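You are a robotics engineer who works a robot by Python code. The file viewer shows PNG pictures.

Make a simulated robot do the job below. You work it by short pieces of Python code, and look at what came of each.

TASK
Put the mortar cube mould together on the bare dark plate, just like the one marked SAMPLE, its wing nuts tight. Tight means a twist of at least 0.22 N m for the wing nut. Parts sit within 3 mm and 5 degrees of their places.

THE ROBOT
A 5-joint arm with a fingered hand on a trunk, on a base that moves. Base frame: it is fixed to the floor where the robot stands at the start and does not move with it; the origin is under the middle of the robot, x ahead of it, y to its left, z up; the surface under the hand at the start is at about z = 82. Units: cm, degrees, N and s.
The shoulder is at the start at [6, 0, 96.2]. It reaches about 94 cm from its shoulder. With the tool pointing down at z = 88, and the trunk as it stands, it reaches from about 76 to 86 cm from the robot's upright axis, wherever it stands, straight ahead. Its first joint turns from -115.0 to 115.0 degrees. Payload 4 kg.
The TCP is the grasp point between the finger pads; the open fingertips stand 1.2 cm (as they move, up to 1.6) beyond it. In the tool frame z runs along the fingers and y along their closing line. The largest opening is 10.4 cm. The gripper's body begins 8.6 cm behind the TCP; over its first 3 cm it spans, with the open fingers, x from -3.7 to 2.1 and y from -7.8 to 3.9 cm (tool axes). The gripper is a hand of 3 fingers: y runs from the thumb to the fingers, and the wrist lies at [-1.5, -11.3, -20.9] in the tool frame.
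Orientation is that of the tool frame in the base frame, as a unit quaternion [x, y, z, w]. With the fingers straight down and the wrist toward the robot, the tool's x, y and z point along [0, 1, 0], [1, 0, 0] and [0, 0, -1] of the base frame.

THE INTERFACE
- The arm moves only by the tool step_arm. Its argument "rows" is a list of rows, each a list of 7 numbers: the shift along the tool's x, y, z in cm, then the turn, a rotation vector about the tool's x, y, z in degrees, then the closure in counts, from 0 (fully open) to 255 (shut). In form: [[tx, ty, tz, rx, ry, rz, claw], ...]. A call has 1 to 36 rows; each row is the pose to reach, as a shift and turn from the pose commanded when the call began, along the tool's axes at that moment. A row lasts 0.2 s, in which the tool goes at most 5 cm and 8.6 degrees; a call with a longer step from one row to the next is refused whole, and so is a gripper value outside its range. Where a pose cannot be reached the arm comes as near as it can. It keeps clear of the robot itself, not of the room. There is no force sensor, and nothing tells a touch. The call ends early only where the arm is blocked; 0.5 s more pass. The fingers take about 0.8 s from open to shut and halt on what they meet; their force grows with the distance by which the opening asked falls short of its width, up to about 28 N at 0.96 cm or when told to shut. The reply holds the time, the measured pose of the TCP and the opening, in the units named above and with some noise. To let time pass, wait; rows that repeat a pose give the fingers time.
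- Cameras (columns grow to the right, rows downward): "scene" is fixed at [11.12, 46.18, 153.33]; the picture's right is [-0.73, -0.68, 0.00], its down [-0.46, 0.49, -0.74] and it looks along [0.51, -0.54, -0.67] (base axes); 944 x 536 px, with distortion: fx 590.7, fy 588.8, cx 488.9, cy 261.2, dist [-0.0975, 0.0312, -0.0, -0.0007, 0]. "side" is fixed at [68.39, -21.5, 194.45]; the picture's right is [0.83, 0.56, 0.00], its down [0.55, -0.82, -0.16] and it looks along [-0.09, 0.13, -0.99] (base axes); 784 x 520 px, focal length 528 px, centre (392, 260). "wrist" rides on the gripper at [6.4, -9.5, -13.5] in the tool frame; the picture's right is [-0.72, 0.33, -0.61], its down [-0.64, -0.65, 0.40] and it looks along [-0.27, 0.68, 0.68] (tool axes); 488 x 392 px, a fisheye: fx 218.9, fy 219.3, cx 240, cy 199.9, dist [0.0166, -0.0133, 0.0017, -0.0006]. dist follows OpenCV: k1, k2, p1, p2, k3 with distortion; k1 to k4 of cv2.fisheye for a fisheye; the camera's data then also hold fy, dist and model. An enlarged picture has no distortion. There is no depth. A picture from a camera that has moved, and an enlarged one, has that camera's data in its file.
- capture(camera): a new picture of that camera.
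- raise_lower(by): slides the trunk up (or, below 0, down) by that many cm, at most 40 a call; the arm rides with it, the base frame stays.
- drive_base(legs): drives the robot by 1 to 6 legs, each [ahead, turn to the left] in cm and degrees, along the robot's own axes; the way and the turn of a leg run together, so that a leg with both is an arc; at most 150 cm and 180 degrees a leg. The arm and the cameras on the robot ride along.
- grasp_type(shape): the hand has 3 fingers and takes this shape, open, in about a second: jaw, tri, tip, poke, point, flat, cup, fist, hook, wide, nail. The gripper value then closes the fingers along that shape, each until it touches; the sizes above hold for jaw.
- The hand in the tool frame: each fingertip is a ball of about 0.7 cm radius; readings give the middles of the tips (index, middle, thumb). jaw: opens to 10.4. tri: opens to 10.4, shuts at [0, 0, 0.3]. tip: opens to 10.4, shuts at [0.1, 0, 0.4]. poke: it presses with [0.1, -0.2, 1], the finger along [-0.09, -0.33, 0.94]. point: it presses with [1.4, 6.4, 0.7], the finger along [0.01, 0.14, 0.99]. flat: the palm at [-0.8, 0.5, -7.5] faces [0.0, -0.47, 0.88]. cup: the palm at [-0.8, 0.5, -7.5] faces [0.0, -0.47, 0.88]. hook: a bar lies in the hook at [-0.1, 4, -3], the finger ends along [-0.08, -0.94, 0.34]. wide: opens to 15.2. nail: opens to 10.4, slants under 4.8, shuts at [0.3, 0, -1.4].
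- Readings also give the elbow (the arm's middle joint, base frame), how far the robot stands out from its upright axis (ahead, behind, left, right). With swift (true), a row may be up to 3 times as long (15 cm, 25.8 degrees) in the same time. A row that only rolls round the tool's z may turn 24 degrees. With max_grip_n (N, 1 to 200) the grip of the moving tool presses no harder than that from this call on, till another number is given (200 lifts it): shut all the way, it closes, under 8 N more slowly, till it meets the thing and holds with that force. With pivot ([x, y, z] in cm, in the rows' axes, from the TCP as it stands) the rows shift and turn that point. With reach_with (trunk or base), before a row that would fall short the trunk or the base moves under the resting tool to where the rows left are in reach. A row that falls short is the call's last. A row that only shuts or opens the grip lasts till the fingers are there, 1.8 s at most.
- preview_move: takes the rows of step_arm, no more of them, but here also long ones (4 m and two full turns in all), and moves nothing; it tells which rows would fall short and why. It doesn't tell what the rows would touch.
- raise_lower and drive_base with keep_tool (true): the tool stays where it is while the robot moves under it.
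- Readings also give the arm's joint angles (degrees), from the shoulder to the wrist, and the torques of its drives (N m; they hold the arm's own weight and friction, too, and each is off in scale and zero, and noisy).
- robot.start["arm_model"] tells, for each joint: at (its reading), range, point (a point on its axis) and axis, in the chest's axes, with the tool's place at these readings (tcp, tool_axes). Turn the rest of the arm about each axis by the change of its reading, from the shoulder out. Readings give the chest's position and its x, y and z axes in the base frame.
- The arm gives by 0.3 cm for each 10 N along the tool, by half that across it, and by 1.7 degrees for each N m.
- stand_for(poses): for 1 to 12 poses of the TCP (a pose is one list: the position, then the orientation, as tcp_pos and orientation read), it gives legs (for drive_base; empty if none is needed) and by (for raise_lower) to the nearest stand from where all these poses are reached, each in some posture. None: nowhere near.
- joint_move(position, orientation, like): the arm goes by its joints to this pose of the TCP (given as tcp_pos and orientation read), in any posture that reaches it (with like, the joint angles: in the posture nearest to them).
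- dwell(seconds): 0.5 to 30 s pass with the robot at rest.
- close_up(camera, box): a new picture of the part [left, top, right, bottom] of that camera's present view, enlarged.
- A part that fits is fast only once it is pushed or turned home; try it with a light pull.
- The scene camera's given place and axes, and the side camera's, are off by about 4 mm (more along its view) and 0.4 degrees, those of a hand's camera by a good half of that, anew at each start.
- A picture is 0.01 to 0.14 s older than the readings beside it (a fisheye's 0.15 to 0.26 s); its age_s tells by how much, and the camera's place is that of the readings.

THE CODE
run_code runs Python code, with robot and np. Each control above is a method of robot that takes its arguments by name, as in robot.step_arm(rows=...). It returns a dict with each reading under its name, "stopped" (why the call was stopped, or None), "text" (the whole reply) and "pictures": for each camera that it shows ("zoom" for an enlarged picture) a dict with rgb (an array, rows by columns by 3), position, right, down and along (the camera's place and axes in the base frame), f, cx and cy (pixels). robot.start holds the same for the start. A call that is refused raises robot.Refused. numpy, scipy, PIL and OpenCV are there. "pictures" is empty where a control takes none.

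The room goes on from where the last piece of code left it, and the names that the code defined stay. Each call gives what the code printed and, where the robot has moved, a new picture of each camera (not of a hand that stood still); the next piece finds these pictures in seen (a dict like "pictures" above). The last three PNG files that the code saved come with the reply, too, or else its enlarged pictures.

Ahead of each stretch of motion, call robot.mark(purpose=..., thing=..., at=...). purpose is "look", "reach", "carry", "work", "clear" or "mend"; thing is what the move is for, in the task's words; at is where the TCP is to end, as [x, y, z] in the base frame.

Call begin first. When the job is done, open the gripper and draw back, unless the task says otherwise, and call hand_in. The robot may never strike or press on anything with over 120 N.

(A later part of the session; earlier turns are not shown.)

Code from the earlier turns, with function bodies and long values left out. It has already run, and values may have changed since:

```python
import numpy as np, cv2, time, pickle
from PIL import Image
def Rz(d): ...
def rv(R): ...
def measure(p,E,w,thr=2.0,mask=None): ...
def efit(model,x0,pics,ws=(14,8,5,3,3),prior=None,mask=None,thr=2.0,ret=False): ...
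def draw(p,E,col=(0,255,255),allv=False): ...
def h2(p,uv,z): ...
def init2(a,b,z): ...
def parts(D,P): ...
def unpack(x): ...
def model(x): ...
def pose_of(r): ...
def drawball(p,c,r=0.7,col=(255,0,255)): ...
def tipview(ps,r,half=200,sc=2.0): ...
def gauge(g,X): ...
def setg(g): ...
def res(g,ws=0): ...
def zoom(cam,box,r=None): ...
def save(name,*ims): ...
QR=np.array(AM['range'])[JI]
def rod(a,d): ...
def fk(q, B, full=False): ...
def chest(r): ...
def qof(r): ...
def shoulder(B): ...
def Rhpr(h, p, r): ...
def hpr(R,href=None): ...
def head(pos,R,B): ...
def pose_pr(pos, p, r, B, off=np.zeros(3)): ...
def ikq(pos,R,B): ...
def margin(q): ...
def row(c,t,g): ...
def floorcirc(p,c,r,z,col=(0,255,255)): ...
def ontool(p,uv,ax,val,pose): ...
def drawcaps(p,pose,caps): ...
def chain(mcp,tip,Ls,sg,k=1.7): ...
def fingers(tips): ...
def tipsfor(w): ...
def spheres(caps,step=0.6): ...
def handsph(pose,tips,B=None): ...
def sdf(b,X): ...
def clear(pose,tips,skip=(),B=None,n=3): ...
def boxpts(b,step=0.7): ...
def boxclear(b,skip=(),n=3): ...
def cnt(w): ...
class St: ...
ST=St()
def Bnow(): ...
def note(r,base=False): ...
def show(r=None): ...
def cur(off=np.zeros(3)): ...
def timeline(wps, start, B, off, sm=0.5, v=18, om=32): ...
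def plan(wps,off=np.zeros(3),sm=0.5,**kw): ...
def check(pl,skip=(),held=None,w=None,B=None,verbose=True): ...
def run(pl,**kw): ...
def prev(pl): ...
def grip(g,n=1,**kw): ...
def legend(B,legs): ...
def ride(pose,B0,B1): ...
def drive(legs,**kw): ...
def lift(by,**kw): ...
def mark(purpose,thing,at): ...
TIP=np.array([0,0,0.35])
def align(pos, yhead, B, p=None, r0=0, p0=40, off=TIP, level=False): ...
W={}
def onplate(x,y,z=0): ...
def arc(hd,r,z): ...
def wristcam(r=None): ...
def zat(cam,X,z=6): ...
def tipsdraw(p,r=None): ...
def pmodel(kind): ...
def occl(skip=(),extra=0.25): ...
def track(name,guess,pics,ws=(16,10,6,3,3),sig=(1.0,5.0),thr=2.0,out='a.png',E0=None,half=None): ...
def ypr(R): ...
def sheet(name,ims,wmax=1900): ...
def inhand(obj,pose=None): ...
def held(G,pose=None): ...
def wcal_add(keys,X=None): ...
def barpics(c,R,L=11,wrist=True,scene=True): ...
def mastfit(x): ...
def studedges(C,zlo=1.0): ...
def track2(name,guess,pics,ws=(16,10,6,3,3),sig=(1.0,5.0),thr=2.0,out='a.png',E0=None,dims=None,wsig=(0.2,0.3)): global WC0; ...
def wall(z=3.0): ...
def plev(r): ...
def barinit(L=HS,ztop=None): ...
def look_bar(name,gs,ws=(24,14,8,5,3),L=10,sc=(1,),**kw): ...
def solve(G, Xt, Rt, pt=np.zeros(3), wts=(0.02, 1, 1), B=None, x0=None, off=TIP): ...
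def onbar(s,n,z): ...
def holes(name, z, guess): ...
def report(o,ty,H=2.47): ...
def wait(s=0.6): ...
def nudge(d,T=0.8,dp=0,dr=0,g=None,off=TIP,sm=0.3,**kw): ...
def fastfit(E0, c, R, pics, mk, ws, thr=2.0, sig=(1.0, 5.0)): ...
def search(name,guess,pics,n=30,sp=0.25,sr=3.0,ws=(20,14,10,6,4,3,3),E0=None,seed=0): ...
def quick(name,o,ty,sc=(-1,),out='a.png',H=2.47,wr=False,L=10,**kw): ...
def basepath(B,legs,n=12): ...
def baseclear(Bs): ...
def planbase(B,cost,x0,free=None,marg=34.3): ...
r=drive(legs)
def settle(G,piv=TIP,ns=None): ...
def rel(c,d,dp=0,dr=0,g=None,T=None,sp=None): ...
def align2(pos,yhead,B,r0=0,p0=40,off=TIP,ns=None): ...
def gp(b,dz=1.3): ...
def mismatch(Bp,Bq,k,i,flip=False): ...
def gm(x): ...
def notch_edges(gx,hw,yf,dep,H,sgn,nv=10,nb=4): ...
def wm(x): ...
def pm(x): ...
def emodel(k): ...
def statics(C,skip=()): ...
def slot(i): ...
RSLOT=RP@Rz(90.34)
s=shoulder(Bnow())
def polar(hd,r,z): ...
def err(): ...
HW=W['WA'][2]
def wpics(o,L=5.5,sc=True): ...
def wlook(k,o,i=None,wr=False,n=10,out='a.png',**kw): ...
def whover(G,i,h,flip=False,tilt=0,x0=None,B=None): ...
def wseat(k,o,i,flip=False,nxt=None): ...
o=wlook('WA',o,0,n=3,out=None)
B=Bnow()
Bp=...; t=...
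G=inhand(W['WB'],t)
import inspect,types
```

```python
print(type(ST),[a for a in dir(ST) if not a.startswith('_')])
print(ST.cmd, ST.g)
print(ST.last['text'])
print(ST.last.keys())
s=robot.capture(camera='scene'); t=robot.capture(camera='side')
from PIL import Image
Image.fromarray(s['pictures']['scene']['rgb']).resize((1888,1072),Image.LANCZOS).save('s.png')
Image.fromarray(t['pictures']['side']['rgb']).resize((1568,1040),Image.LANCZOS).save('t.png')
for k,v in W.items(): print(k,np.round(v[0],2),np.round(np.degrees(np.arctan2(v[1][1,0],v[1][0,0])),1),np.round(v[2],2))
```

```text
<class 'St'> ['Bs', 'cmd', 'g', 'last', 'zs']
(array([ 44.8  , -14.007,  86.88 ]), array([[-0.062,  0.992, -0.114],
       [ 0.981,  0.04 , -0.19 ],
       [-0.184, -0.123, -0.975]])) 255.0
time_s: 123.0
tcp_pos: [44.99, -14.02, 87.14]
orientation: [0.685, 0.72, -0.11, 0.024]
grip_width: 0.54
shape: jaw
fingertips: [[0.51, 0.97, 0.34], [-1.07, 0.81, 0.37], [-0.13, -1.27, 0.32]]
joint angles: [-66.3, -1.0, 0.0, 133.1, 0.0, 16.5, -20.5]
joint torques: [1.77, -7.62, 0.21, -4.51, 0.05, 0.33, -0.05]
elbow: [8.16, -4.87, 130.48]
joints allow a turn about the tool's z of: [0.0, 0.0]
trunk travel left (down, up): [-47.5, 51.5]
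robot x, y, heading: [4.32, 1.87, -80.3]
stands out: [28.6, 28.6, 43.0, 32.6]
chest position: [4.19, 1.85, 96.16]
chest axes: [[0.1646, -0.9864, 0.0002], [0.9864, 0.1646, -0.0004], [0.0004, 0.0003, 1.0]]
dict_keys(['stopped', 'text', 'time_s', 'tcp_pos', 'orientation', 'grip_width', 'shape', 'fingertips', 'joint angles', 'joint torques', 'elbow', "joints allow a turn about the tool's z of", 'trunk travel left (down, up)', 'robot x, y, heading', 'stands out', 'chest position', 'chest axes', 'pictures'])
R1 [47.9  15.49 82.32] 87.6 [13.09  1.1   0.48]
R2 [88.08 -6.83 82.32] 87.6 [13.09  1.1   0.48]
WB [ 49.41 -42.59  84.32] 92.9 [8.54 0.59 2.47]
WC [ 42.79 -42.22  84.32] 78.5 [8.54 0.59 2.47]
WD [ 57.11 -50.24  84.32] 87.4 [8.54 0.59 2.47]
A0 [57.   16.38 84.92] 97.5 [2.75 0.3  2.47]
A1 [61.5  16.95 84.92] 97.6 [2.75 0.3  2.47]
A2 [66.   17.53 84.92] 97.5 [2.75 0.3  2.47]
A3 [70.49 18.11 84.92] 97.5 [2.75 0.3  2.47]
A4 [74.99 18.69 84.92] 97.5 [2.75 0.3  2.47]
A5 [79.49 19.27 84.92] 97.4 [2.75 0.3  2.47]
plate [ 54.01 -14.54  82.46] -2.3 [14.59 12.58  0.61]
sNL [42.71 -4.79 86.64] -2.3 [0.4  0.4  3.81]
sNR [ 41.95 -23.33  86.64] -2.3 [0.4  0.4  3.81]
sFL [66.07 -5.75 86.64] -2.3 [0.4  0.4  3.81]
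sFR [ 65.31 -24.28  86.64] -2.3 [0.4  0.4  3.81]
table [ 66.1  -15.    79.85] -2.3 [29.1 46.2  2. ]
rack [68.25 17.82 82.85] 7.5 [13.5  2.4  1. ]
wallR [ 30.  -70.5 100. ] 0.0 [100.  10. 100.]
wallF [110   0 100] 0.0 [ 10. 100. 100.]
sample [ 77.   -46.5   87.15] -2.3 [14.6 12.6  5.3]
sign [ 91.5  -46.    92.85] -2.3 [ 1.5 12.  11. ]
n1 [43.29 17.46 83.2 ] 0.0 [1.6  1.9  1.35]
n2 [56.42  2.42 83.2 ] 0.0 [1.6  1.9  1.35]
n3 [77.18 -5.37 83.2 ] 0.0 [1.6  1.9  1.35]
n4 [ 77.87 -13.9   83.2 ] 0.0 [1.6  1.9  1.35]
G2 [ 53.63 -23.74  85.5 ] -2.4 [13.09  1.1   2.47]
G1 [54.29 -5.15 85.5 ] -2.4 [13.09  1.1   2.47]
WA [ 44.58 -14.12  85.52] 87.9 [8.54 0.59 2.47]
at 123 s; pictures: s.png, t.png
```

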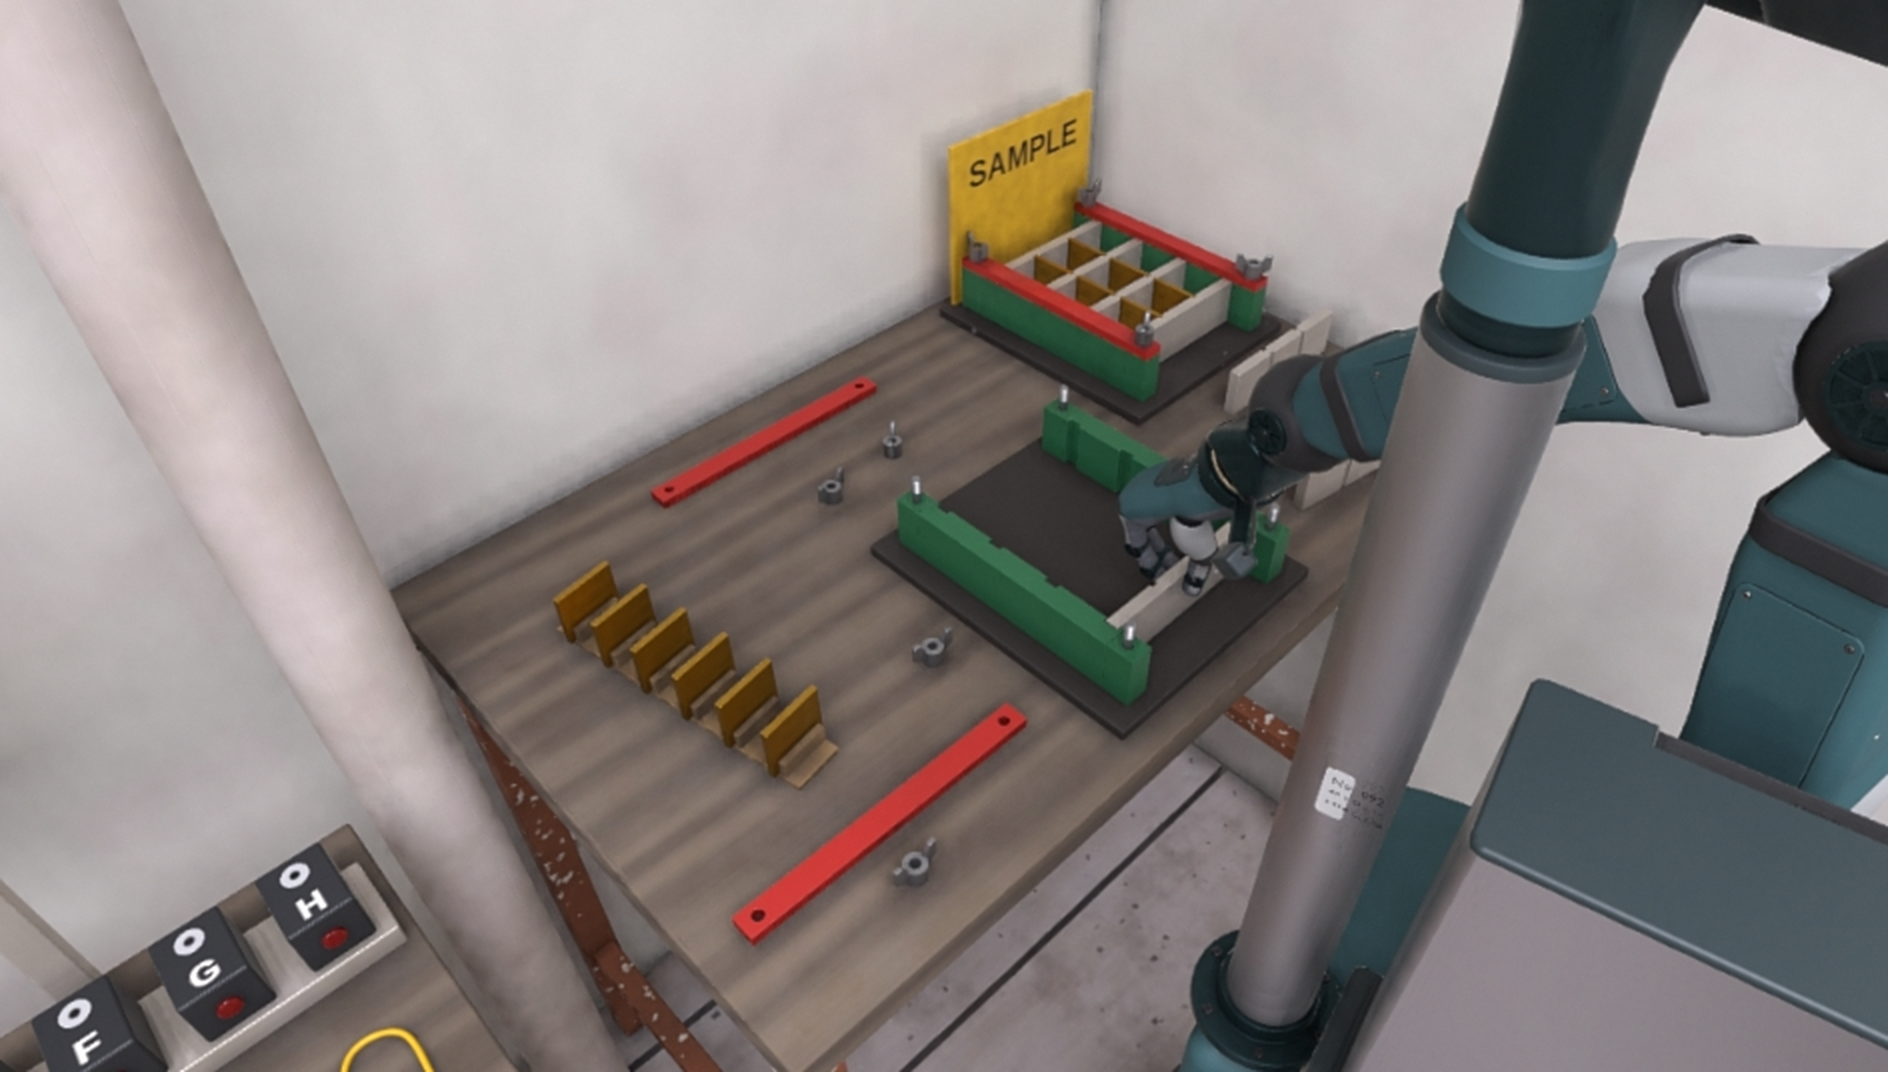

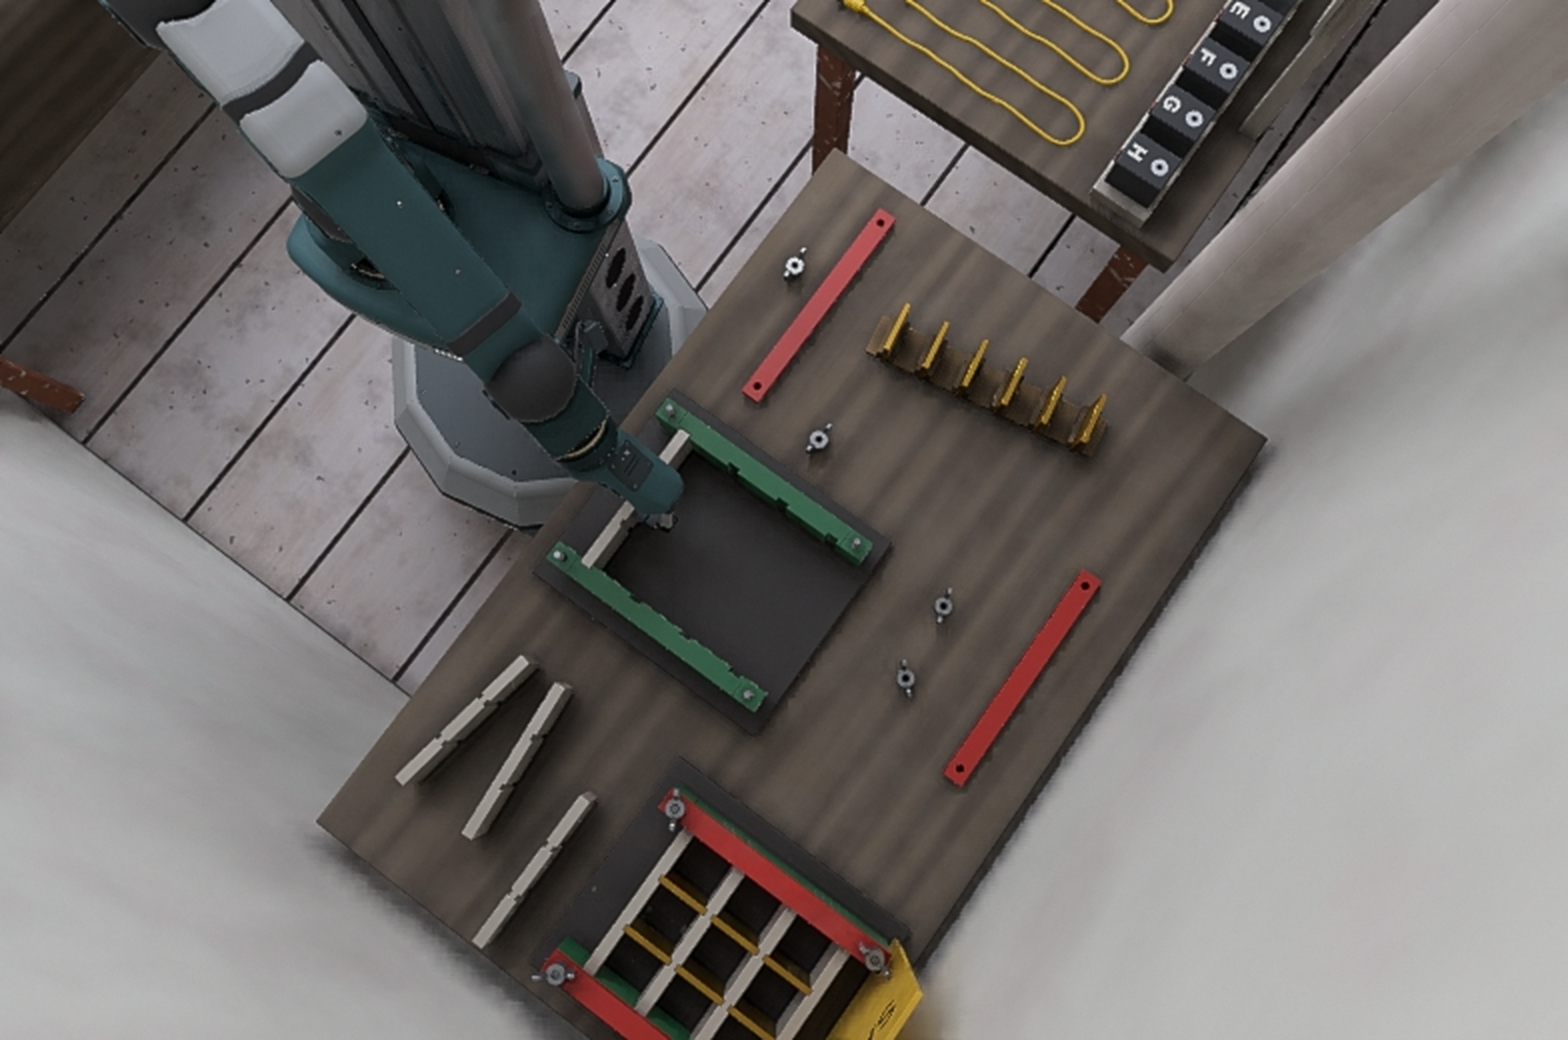

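```python
import dis
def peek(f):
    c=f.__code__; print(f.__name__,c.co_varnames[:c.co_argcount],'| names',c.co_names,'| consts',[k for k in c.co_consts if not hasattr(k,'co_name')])
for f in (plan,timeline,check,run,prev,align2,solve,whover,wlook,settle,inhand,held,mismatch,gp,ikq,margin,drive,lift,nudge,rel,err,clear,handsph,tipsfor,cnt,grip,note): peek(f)
B=Bnow(); B1=legend(B,[[27.5,0]]); print(B1, shoulder(B1))
print(gp(W['WB']))
x=align2(gp(W['WB']),92.9-90+180,B1,r0=160,p0=-40); print(x)
```

```text
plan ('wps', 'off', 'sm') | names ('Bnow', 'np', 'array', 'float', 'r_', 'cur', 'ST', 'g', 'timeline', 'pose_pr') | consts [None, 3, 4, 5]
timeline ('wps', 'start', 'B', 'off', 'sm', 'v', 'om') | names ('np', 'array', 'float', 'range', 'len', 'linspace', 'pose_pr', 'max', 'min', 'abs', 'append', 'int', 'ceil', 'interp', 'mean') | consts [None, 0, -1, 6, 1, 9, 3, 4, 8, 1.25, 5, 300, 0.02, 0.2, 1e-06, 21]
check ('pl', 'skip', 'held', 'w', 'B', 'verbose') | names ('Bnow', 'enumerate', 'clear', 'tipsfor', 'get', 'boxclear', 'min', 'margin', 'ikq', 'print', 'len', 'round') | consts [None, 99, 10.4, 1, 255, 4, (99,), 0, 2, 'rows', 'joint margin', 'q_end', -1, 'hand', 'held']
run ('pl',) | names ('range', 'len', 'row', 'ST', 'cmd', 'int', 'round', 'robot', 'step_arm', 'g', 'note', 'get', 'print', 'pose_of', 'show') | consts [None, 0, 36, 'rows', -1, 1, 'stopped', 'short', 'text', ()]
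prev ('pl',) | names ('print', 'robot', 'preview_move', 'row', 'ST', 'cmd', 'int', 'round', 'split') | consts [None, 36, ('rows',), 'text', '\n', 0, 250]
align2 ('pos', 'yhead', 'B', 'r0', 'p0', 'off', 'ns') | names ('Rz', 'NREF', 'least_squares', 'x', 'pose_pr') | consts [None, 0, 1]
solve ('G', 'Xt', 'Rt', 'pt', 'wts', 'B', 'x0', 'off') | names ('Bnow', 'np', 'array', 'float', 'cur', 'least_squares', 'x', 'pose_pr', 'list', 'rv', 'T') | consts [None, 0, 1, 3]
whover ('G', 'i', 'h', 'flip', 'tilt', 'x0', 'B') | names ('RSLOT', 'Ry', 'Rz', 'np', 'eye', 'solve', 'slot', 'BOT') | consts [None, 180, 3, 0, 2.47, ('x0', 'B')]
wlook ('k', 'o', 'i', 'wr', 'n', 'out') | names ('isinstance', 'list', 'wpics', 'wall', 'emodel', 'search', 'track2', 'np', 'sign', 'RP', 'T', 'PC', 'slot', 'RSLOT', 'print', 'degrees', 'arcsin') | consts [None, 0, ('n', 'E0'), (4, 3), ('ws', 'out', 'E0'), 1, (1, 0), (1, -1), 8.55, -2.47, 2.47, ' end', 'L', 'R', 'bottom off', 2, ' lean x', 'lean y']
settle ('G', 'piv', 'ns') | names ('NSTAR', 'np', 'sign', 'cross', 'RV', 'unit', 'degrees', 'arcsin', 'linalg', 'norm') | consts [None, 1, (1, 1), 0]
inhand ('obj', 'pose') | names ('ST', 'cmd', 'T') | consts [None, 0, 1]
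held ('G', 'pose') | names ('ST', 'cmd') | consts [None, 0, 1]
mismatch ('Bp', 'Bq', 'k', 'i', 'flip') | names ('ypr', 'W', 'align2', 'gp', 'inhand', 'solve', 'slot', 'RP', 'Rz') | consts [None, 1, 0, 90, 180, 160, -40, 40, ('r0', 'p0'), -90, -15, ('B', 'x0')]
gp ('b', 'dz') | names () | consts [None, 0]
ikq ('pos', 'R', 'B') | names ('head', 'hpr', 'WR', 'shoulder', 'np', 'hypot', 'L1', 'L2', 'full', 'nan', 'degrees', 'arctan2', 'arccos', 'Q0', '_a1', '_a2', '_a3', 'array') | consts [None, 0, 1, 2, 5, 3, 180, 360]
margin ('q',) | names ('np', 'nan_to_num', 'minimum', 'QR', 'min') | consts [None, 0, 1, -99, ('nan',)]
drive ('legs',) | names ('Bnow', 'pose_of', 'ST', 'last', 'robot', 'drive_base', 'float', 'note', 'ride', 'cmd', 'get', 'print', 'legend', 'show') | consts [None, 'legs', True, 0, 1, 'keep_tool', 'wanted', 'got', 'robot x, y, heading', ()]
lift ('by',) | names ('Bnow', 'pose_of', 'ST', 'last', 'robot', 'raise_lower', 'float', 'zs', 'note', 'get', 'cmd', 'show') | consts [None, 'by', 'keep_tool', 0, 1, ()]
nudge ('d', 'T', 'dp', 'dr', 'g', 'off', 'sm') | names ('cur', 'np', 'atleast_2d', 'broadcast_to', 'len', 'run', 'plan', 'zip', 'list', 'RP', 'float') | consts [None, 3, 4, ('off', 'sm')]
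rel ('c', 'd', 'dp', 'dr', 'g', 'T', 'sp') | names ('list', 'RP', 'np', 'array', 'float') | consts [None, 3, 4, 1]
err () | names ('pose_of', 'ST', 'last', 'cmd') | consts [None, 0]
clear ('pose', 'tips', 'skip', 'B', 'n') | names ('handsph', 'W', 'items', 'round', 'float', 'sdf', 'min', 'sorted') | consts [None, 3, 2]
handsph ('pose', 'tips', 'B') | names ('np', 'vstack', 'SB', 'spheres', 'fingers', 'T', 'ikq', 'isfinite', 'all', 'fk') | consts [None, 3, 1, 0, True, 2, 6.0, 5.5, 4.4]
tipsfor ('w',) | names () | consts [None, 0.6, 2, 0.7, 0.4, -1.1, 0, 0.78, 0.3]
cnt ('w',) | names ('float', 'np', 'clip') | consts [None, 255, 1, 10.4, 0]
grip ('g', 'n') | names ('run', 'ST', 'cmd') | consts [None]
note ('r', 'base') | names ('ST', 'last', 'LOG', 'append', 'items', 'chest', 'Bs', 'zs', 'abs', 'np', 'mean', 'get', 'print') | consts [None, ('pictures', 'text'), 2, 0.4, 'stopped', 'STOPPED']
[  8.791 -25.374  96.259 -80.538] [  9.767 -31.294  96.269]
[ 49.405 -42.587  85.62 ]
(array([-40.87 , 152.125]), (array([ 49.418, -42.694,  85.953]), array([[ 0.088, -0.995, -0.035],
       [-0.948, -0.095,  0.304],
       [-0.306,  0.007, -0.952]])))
at 123 s; pictures: none, as the robot has not moved
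```

```python
print(QR)
B=Bnow()
c=cur(TIP)
pre=ride((np.array([49.405,-42.587,94.0]),np.eye(3)),B1,B)[0]; print(pre)
g3=cnt(3.0)
for pe in (-25,-30,-35):
  wps=[[None]*5+[g3,-0.6], [c[0]+0.3,c[1],90.5,c[3],c[4],g3,0.6],[c[0]+2,c[1]-0.5,95,22,10,g3],[47,-15,96,0,80,g3],[pre[0],pre[1],94,pe,152,g3]]
  pl=plan(wps,off=TIP,om=40)
  check(pl,skip=())
prev(pl)
for z in (85.62,88,90,92,94,98,101):
    print(z,[np.round(ikq(*pose_pr(np.array([49.405,-42.587,z]),p,152.1,B1,TIP),B1),0) for p in (-40.9,-30)])
```

```text
[[-112.  112.]
 [ -18.  155.]
 [   2.  147.]
 [-115.  115.]
 [-172.  172.]]
[ 44.884 -15.461  94.   ]
rows 31 joint margin 13.3 q_end [-64.033  17.036  95.83   92.139 152.   ] hand [(-0.65, 'WA', 0), (2.4, 'plate', 2), (3.62, 'table', 2), (5.31, 'sNR', 21), (5.66, 'G1', 2)] held []
rows 32 joint margin 13.3 q_end [-64.032  20.611  91.827  97.566 152.   ] hand [(-0.65, 'WA', 0), (2.4, 'plate', 2), (3.62, 'table', 2), (5.34, 'sNR', 22), (5.66, 'G1', 2)] held []
rows 32 joint margin 12.1 q_end [-64.032  24.209  87.882 102.914 152.   ] hand [(-0.65, 'WA', 0), (2.4, 'plate', 2), (3.62, 'table', 2), (5.36, 'sNR', 21), (5.66, 'G1', 2)] held []
every row is in reach
85.62 [array([-64.,  34.,  89.,  98., 152.]), array([-64.,  26.,  98.,  86., 152.])]
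88 [array([-64.,  32.,  88., 101., 152.]), array([-64.,  24.,  97.,  89., 152.])]
90 [array([-64.,  31.,  87., 104., 152.]), array([-64.,  23.,  95.,  92., 152.])]
92 [array([-64.,  30.,  85., 106., 152.]), array([-64.,  22.,  94.,  95., 152.])]
94 [array([-64.,  28.,  83., 109., 152.]), array([-64.,  21.,  92.,  98., 152.])]
98 [array([-64.,  27.,  79., 115., 152.]), array([-64.,  19.,  88., 103., 152.])]
101 [array([-64.,  26.,  75., 119., 152.]), array([-64.,  18.,  84., 108., 152.])]
at 123 s; pictures: scene, wrist, side
```

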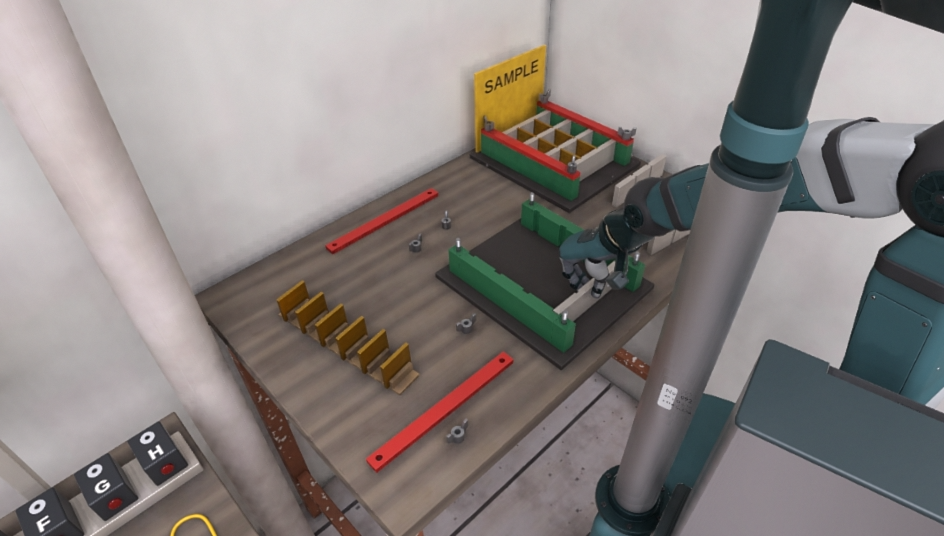

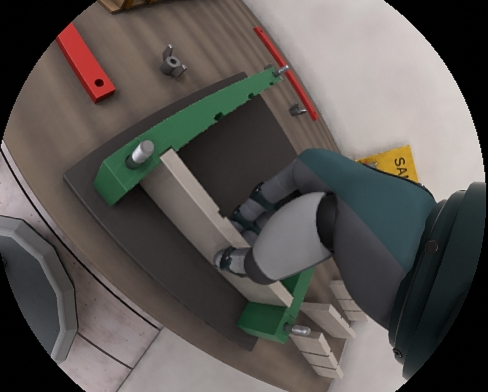

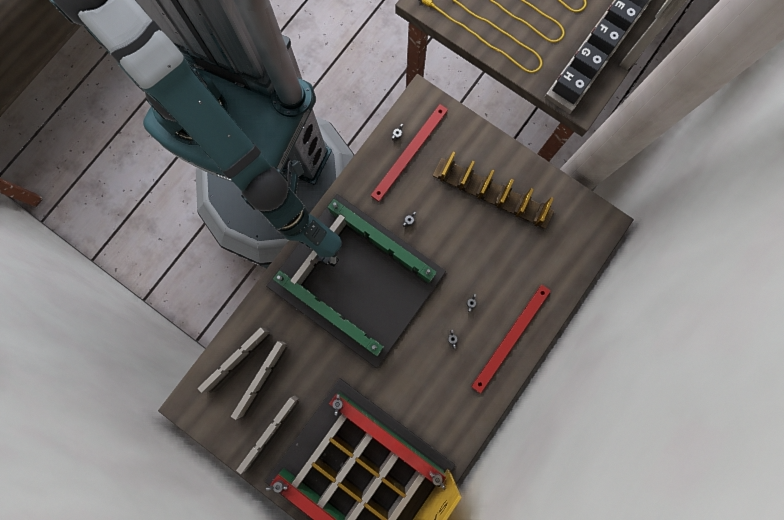

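```python
mark('clear','outer long wall',[45,-15.5,94])
wps=[[None]*5+[g3,-0.6], [c[0]+0.3,c[1],90.5,c[3],c[4],g3,0.6],[c[0]+2,c[1]-0.5,95,22,10,g3],[47,-15,96,0,80,g3],[pre[0],pre[1],94,-35,152,g3]]
pl=plan(wps,off=TIP,om=40)
run(pl)
mark('reach','second outer long wall',[49.4,-42.6,94])
drive([[27.5,0]])
print(cur(TIP),Bnow())
```

```text
t 130.1 tcp [ 44.85 -15.49  94.37] err [-0.014  0.068  0.034] [ 0.075  0.467 -0.014] w 2.76 q [-64.   24.6  87.3 103.6 151.9] tq [  0.75 -15.3   -7.12   0.67   0.05] B [  4.26    1.76   96.249 -80.538] tips [[0.62, 2.17, 0.36], [-1.12, 2.2, 0.42], [-0.07, -2.16, 0.24]]
wanted [  8.781 -25.366  96.249 -80.538] got [  8.8   -25.79   96.2   -80.787] [8.85, -25.65, -80.6]
t 132.2 tcp [ 49.23 -43.27  94.3 ] err [-0.013  0.068  0.034] [0.091 0.329 0.053] w 2.76 q [-63.9  24.6  87.3 103.6 151.8] tq [ -0.05 -16.16  -6.44   0.55   0.13] B [  8.8   -25.79   96.2   -80.787] tips [[0.62, 2.17, 0.36], [-1.12, 2.2, 0.42], [-0.07, -2.16, 0.24]]
[ 49.264 -43.241  93.93  -35.    151.927] [  8.8   -25.79   96.2   -80.787]
at 132 s; pictures: scene, wrist, side
```

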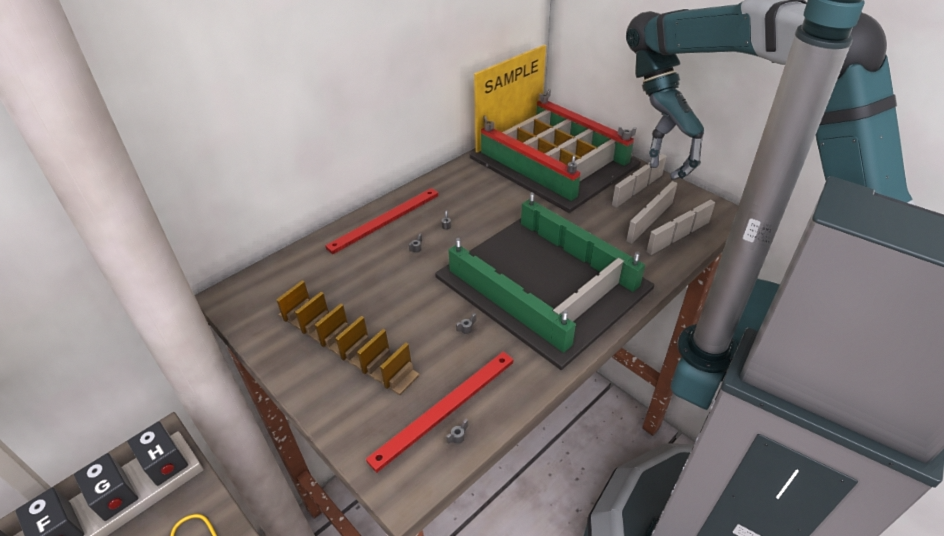

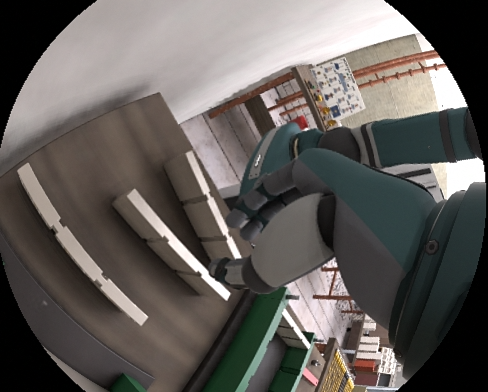

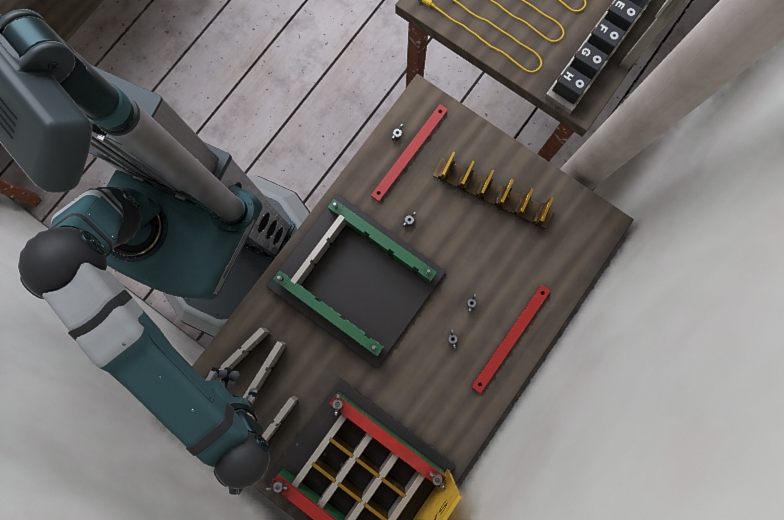

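```python
oa=wlook('WA',W['WA'],0,wr=False,n=4,out='b.png')
print(oa)
ob=wlook('WB',W['WB'],None,wr=True,n=4,out='a.png')
print(ob)
```

```text
WA c [ 44.577 -14.11   85.514] plate [-9.439  0.039  2.444] ypr [90.269  0.034 -0.087] moved [ 0.     0.    -0.     0.006 -0.001  0.001] sd [0.002 0.005 0.005 0.052 0.048 0.026] fit 526 0.98 12 1.0 wcam [-0.249  0.437  0.274  0.047  0.306  0.131]
 end L bottom off [ 0.003 -0.05  -4.929]
 end R bottom off [-0.018 -0.05  -4.919]
 lean x -0.08726338698546894 lean y 0.03359510686047369
(array([ 44.577, -14.11 ,  85.514]), array([[ 0.036, -0.999, -0.001],
       [ 0.999,  0.036,  0.001],
       [-0.001, -0.002,  1.   ]]))
WB c [ 49.411 -42.591  84.306] plate [ -3.442 -28.221   1.236] ypr [95.336 -0.071 -0.088] moved [ 0.066  0.01  -0.137  0.941  0.114  0.486] sd [0.002 0.005 0.005 0.055 0.047 0.02 ] fit 975 0.91 846 0.64 wcam [-0.062  0.463  0.643  0.185  0.028  0.009]
(array([ 49.411, -42.591,  84.306]), array([[-0.052, -0.999, -0.001],
       [ 0.999, -0.052, -0.001],
       [ 0.001, -0.002,  1.   ]]))
at 132 s; pictures: b.png, a.png
```

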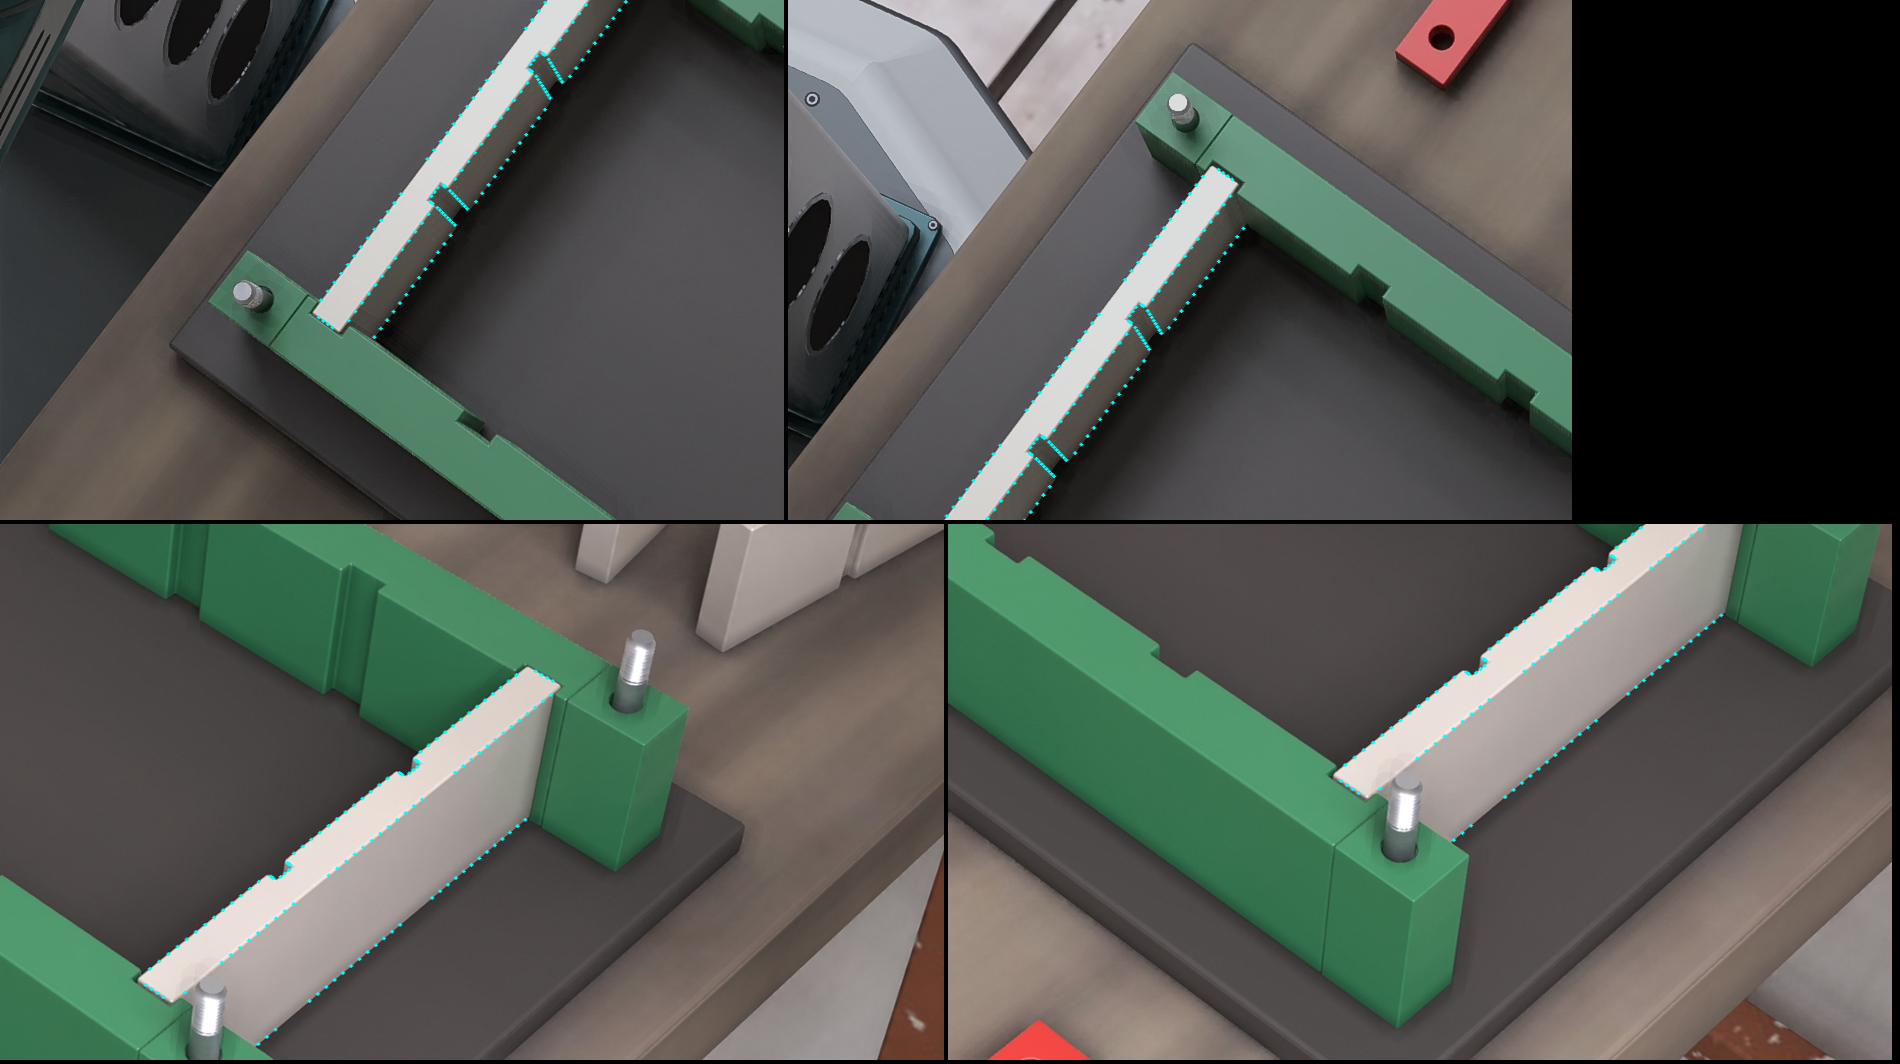

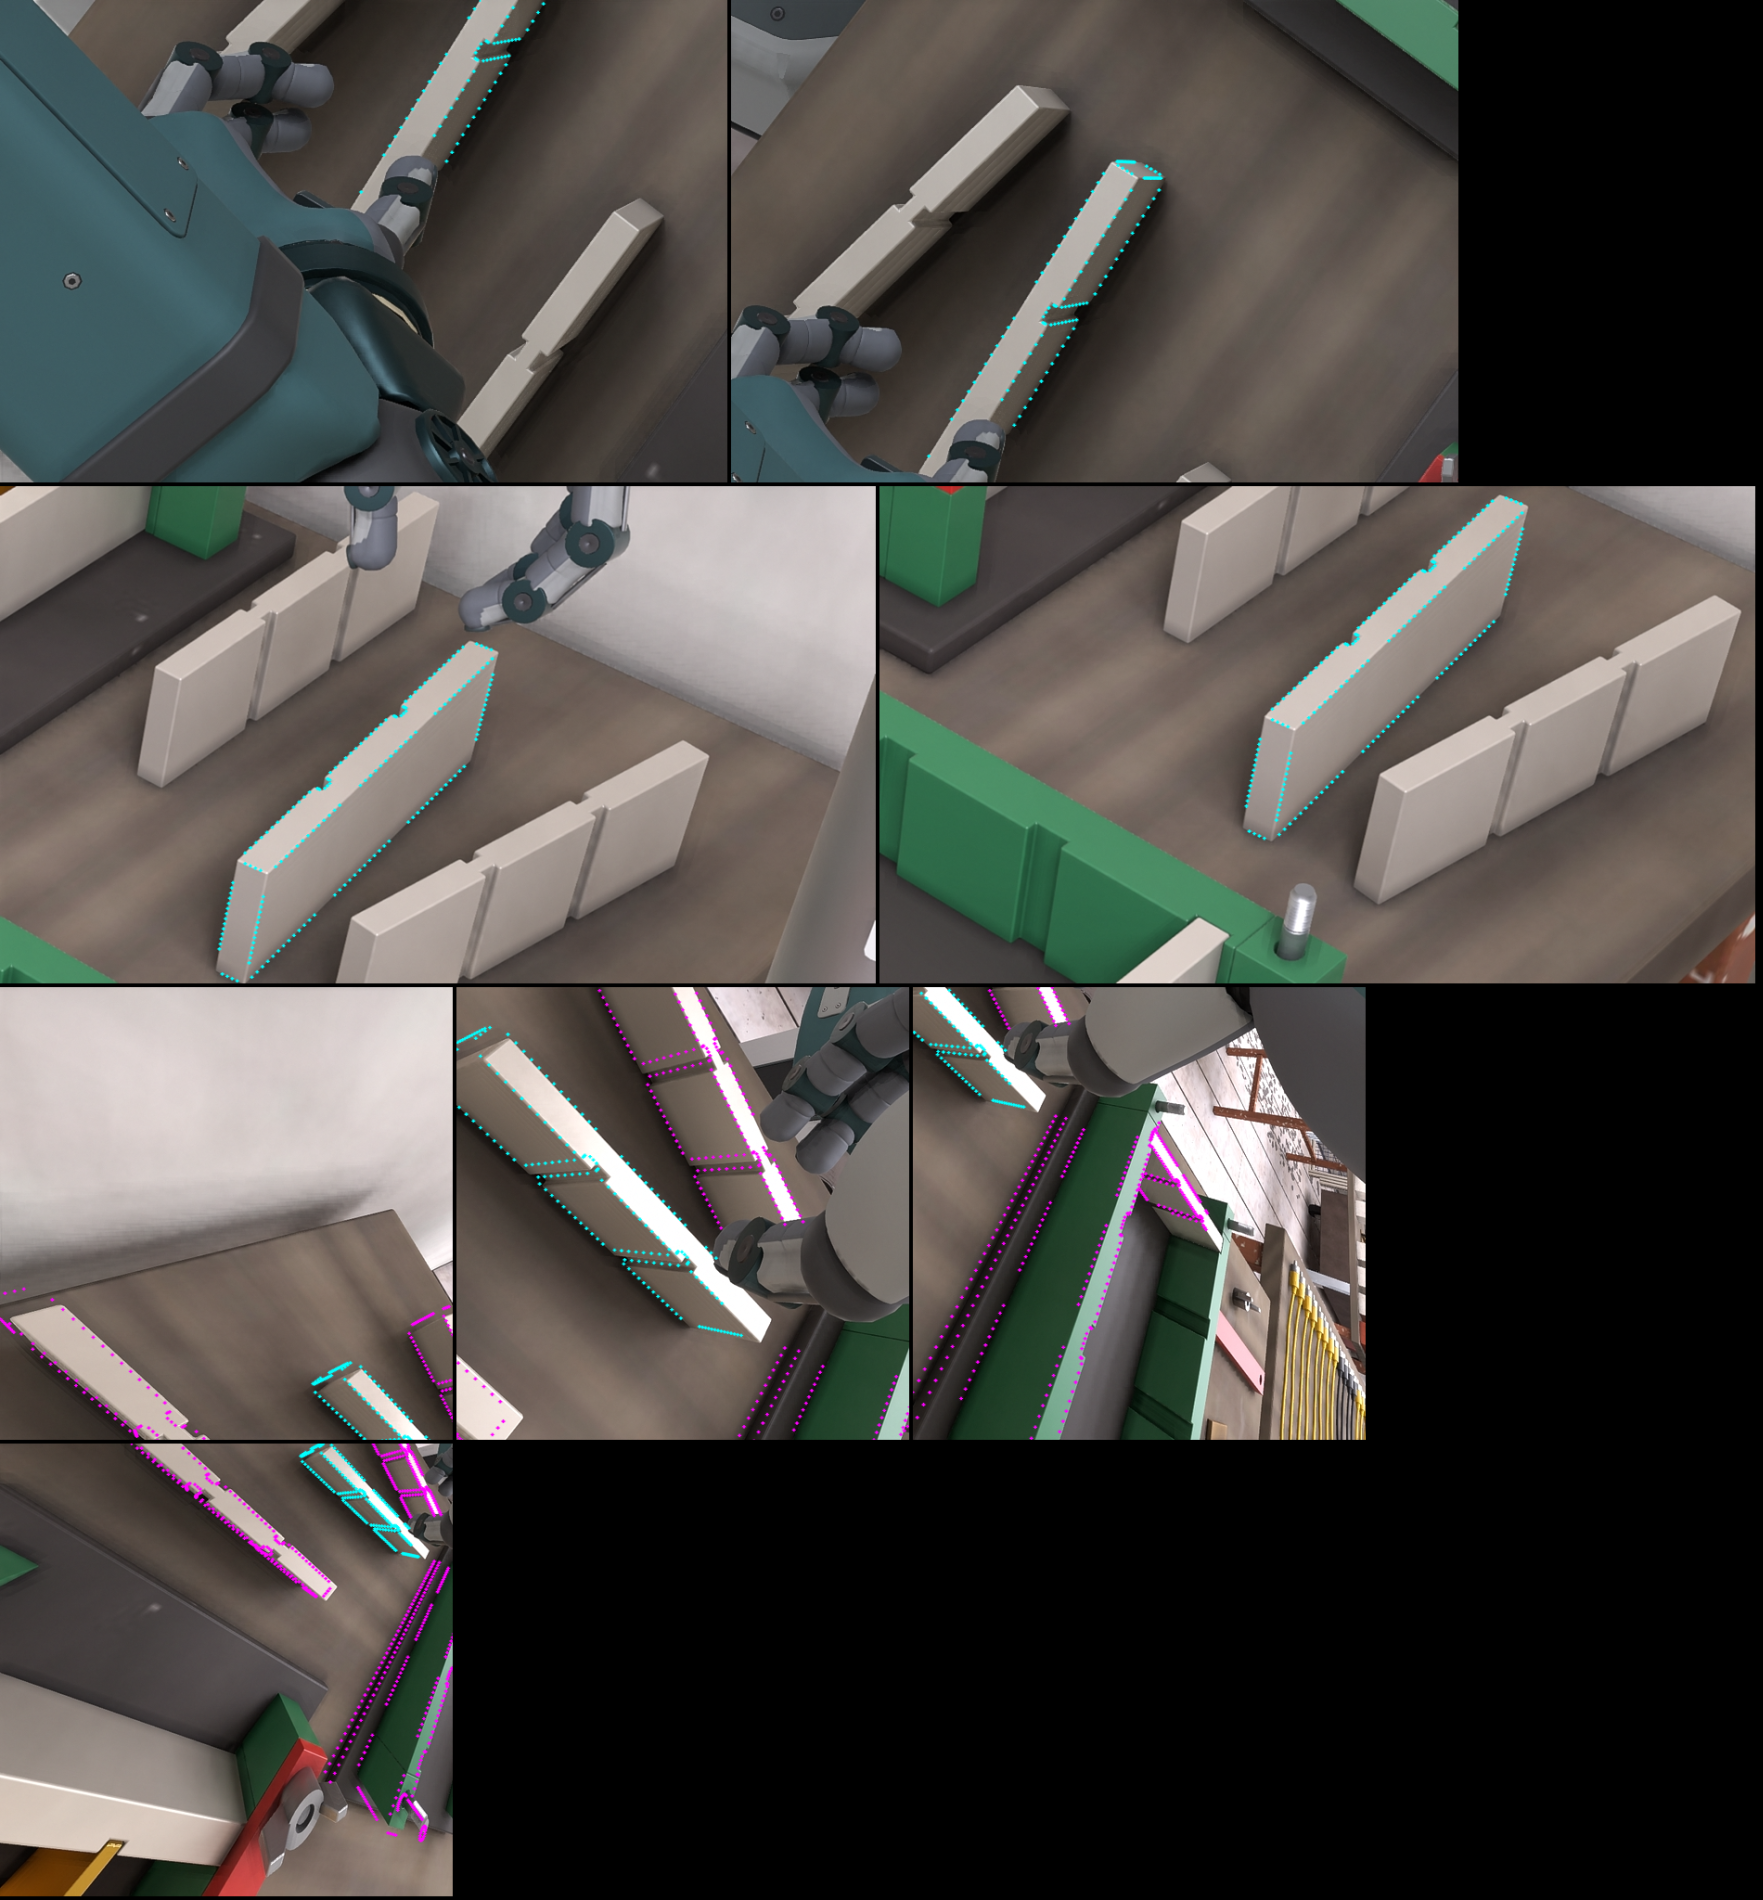

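```python
B=Bnow()
W['WB']=(np.r_[ob[0][:2],84.32],Rz(ypr(ob[1])[0]),W['WB'][2]) if abs(ypr(ob[1])[0]-92.9)<1 else W['WB']
print(W['WB'])
X=gp(W['WB'])
x,pose=align2(X,92.95-90+180,B,r0=160,p0=-40); print(x)
mark('reach','second outer long wall',X)
pl=plan([[X[0],X[1],89.5,x[0],x[1],g3],[X[0],X[1],X[2],x[0],x[1],g3,0.55]],off=TIP)
check(pl)
run(pl)
grip(255,1,max_grip_n=14)
err()
```

```text
(array([ 49.411, -42.591,  84.32 ]), array([[-0.052, -0.999,  0.   ],
       [ 0.999, -0.052,  0.   ],
       [ 0.   ,  0.   ,  1.   ]]), array([8.545, 0.59 , 2.47 ]))
[-40.693 152.907]
rows 6 joint margin 12.2 q_end [-64.935  33.448  89.524  97.726 152.907] hand [(0.87, 'WB', 3), (1.41, 'WC', 5), (2.84, 'table', 5), (2.9, 'WD', 5), (5.78, 'wallR', 0)] held []
t 133.8 tcp [ 49.51 -42.56  86.15] err [0.087 0.135 0.196] [0.229 0.317 0.043] w 2.76 q [-64.9  33.8  88.9  98.5 152.9] tq [ -0.24 -17.71  -5.82   0.65   0.14] B [  8.805 -25.795  96.2   -80.784] tips [[0.62, 2.17, 0.36], [-1.12, 2.2, 0.42], [-0.07, -2.16, 0.24]]
t 135.8 tcp [ 49.42 -42.68  86.02] err [-0.003  0.015  0.066] [ 0.049  0.481 -0.015] w 0.64 q [-65.   33.7  89.1  98.3 152.9] tq [  0.44 -17.25  -6.22   0.94   0.07] B [  8.807 -25.797  96.2   -80.784] tips [[0.62, 1.2, 0.43], [-1.04, 1.22, 0.35], [-0.01, -1.0, 0.3]]
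at 136 s; pictures: scene, wrist, side
```

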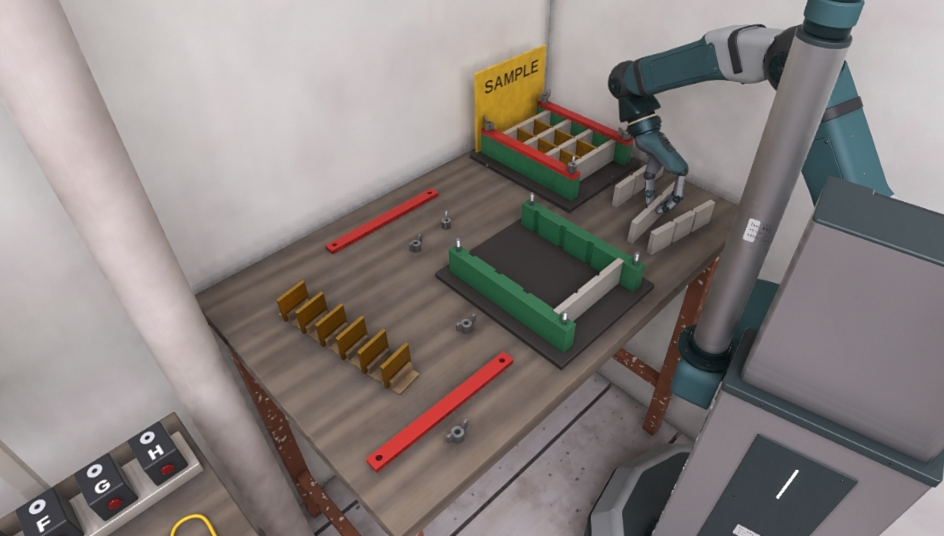

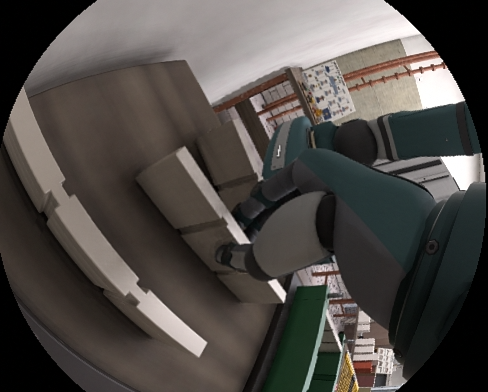

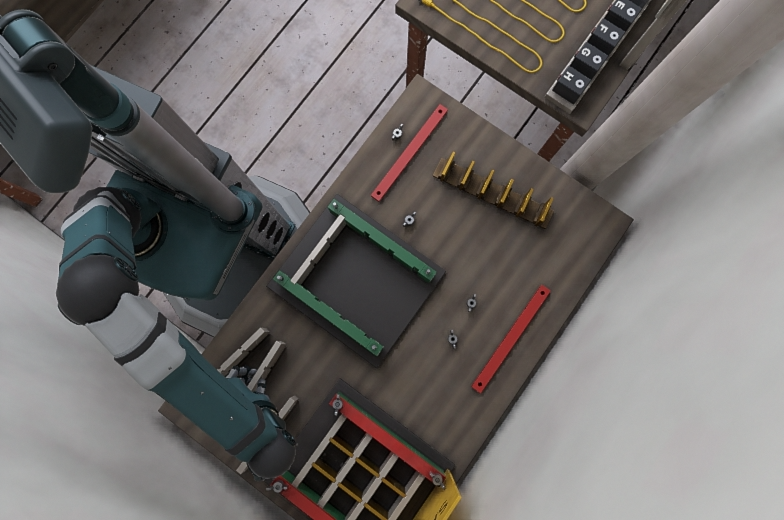

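```python
c=cur(TIP)
ob0=W.pop('WB')
G=inhand(ob0[:2])
mark('carry','second outer long wall',[63.4,-14.9,86.9])
pl=plan([rel(c,(0,0,0.8),T=0.8),[c[0],c[1],91.5,c[3],c[4],255,0.7],[c[0]+0.5,c[1]+1,96.3,c[3]+3,c[4],255]],off=TIP)
check(pl,held=(G[0],G[1],HW))
run(pl)
wait(0.5) if False else None
o=wlook('WB',held(G),None,wr=True,n=10)
G2_=inhand(o,pose_of(ST.last)); print(G[0],G2_[0],rv(G[1].T@G2_[1]))
```

```text
rows 10 joint margin 5.7 q_end [-66.461  25.353  83.086 109.26  152.911] hand [(2.66, 'WC', 0), (2.87, 'table', 0), (3.45, 'sample', 0), (4.13, 'WD', 0), (6.37, 'wallR', 6)] held [(0.04, 'table', 0), (3.3, 'WC', 0), (5.93, 'WD', 6), (9.31, 'G2', 8)]
t 138.3 tcp [ 49.98 -41.57  96.58] err [ 0.071  0.12  -0.056] [0.249 0.516 0.419] w 0.63 q [-66.6  25.7  82.6 109.8 152.6] tq [  0.76 -17.74  -7.28   1.09   0.05] B [  8.81  -25.8    96.2   -80.783] tips [[0.62, 1.2, 0.43], [-1.04, 1.22, 0.35], [-0.01, -1.0, 0.3]]
WB c [ 49.776 -41.62   94.928] plate [ -3.117 -27.235  11.858] ypr [96.956  2.306 -3.434] moved [-0.031 -0.005  0.064 -0.369 -0.038 -0.221] sd [0.003 0.004 0.006 0.053 0.057 0.033] fit 700 0.92 1074 0.91 wcam [ 0.25   0.488  0.224  0.243 -0.043  0.237]
[ 0.386 -0.009  1.591] [0.489 0.264 1.57 ] [-1.082  1.639 -0.225]
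at 138 s; pictures: scene, wrist, side, a.png
```

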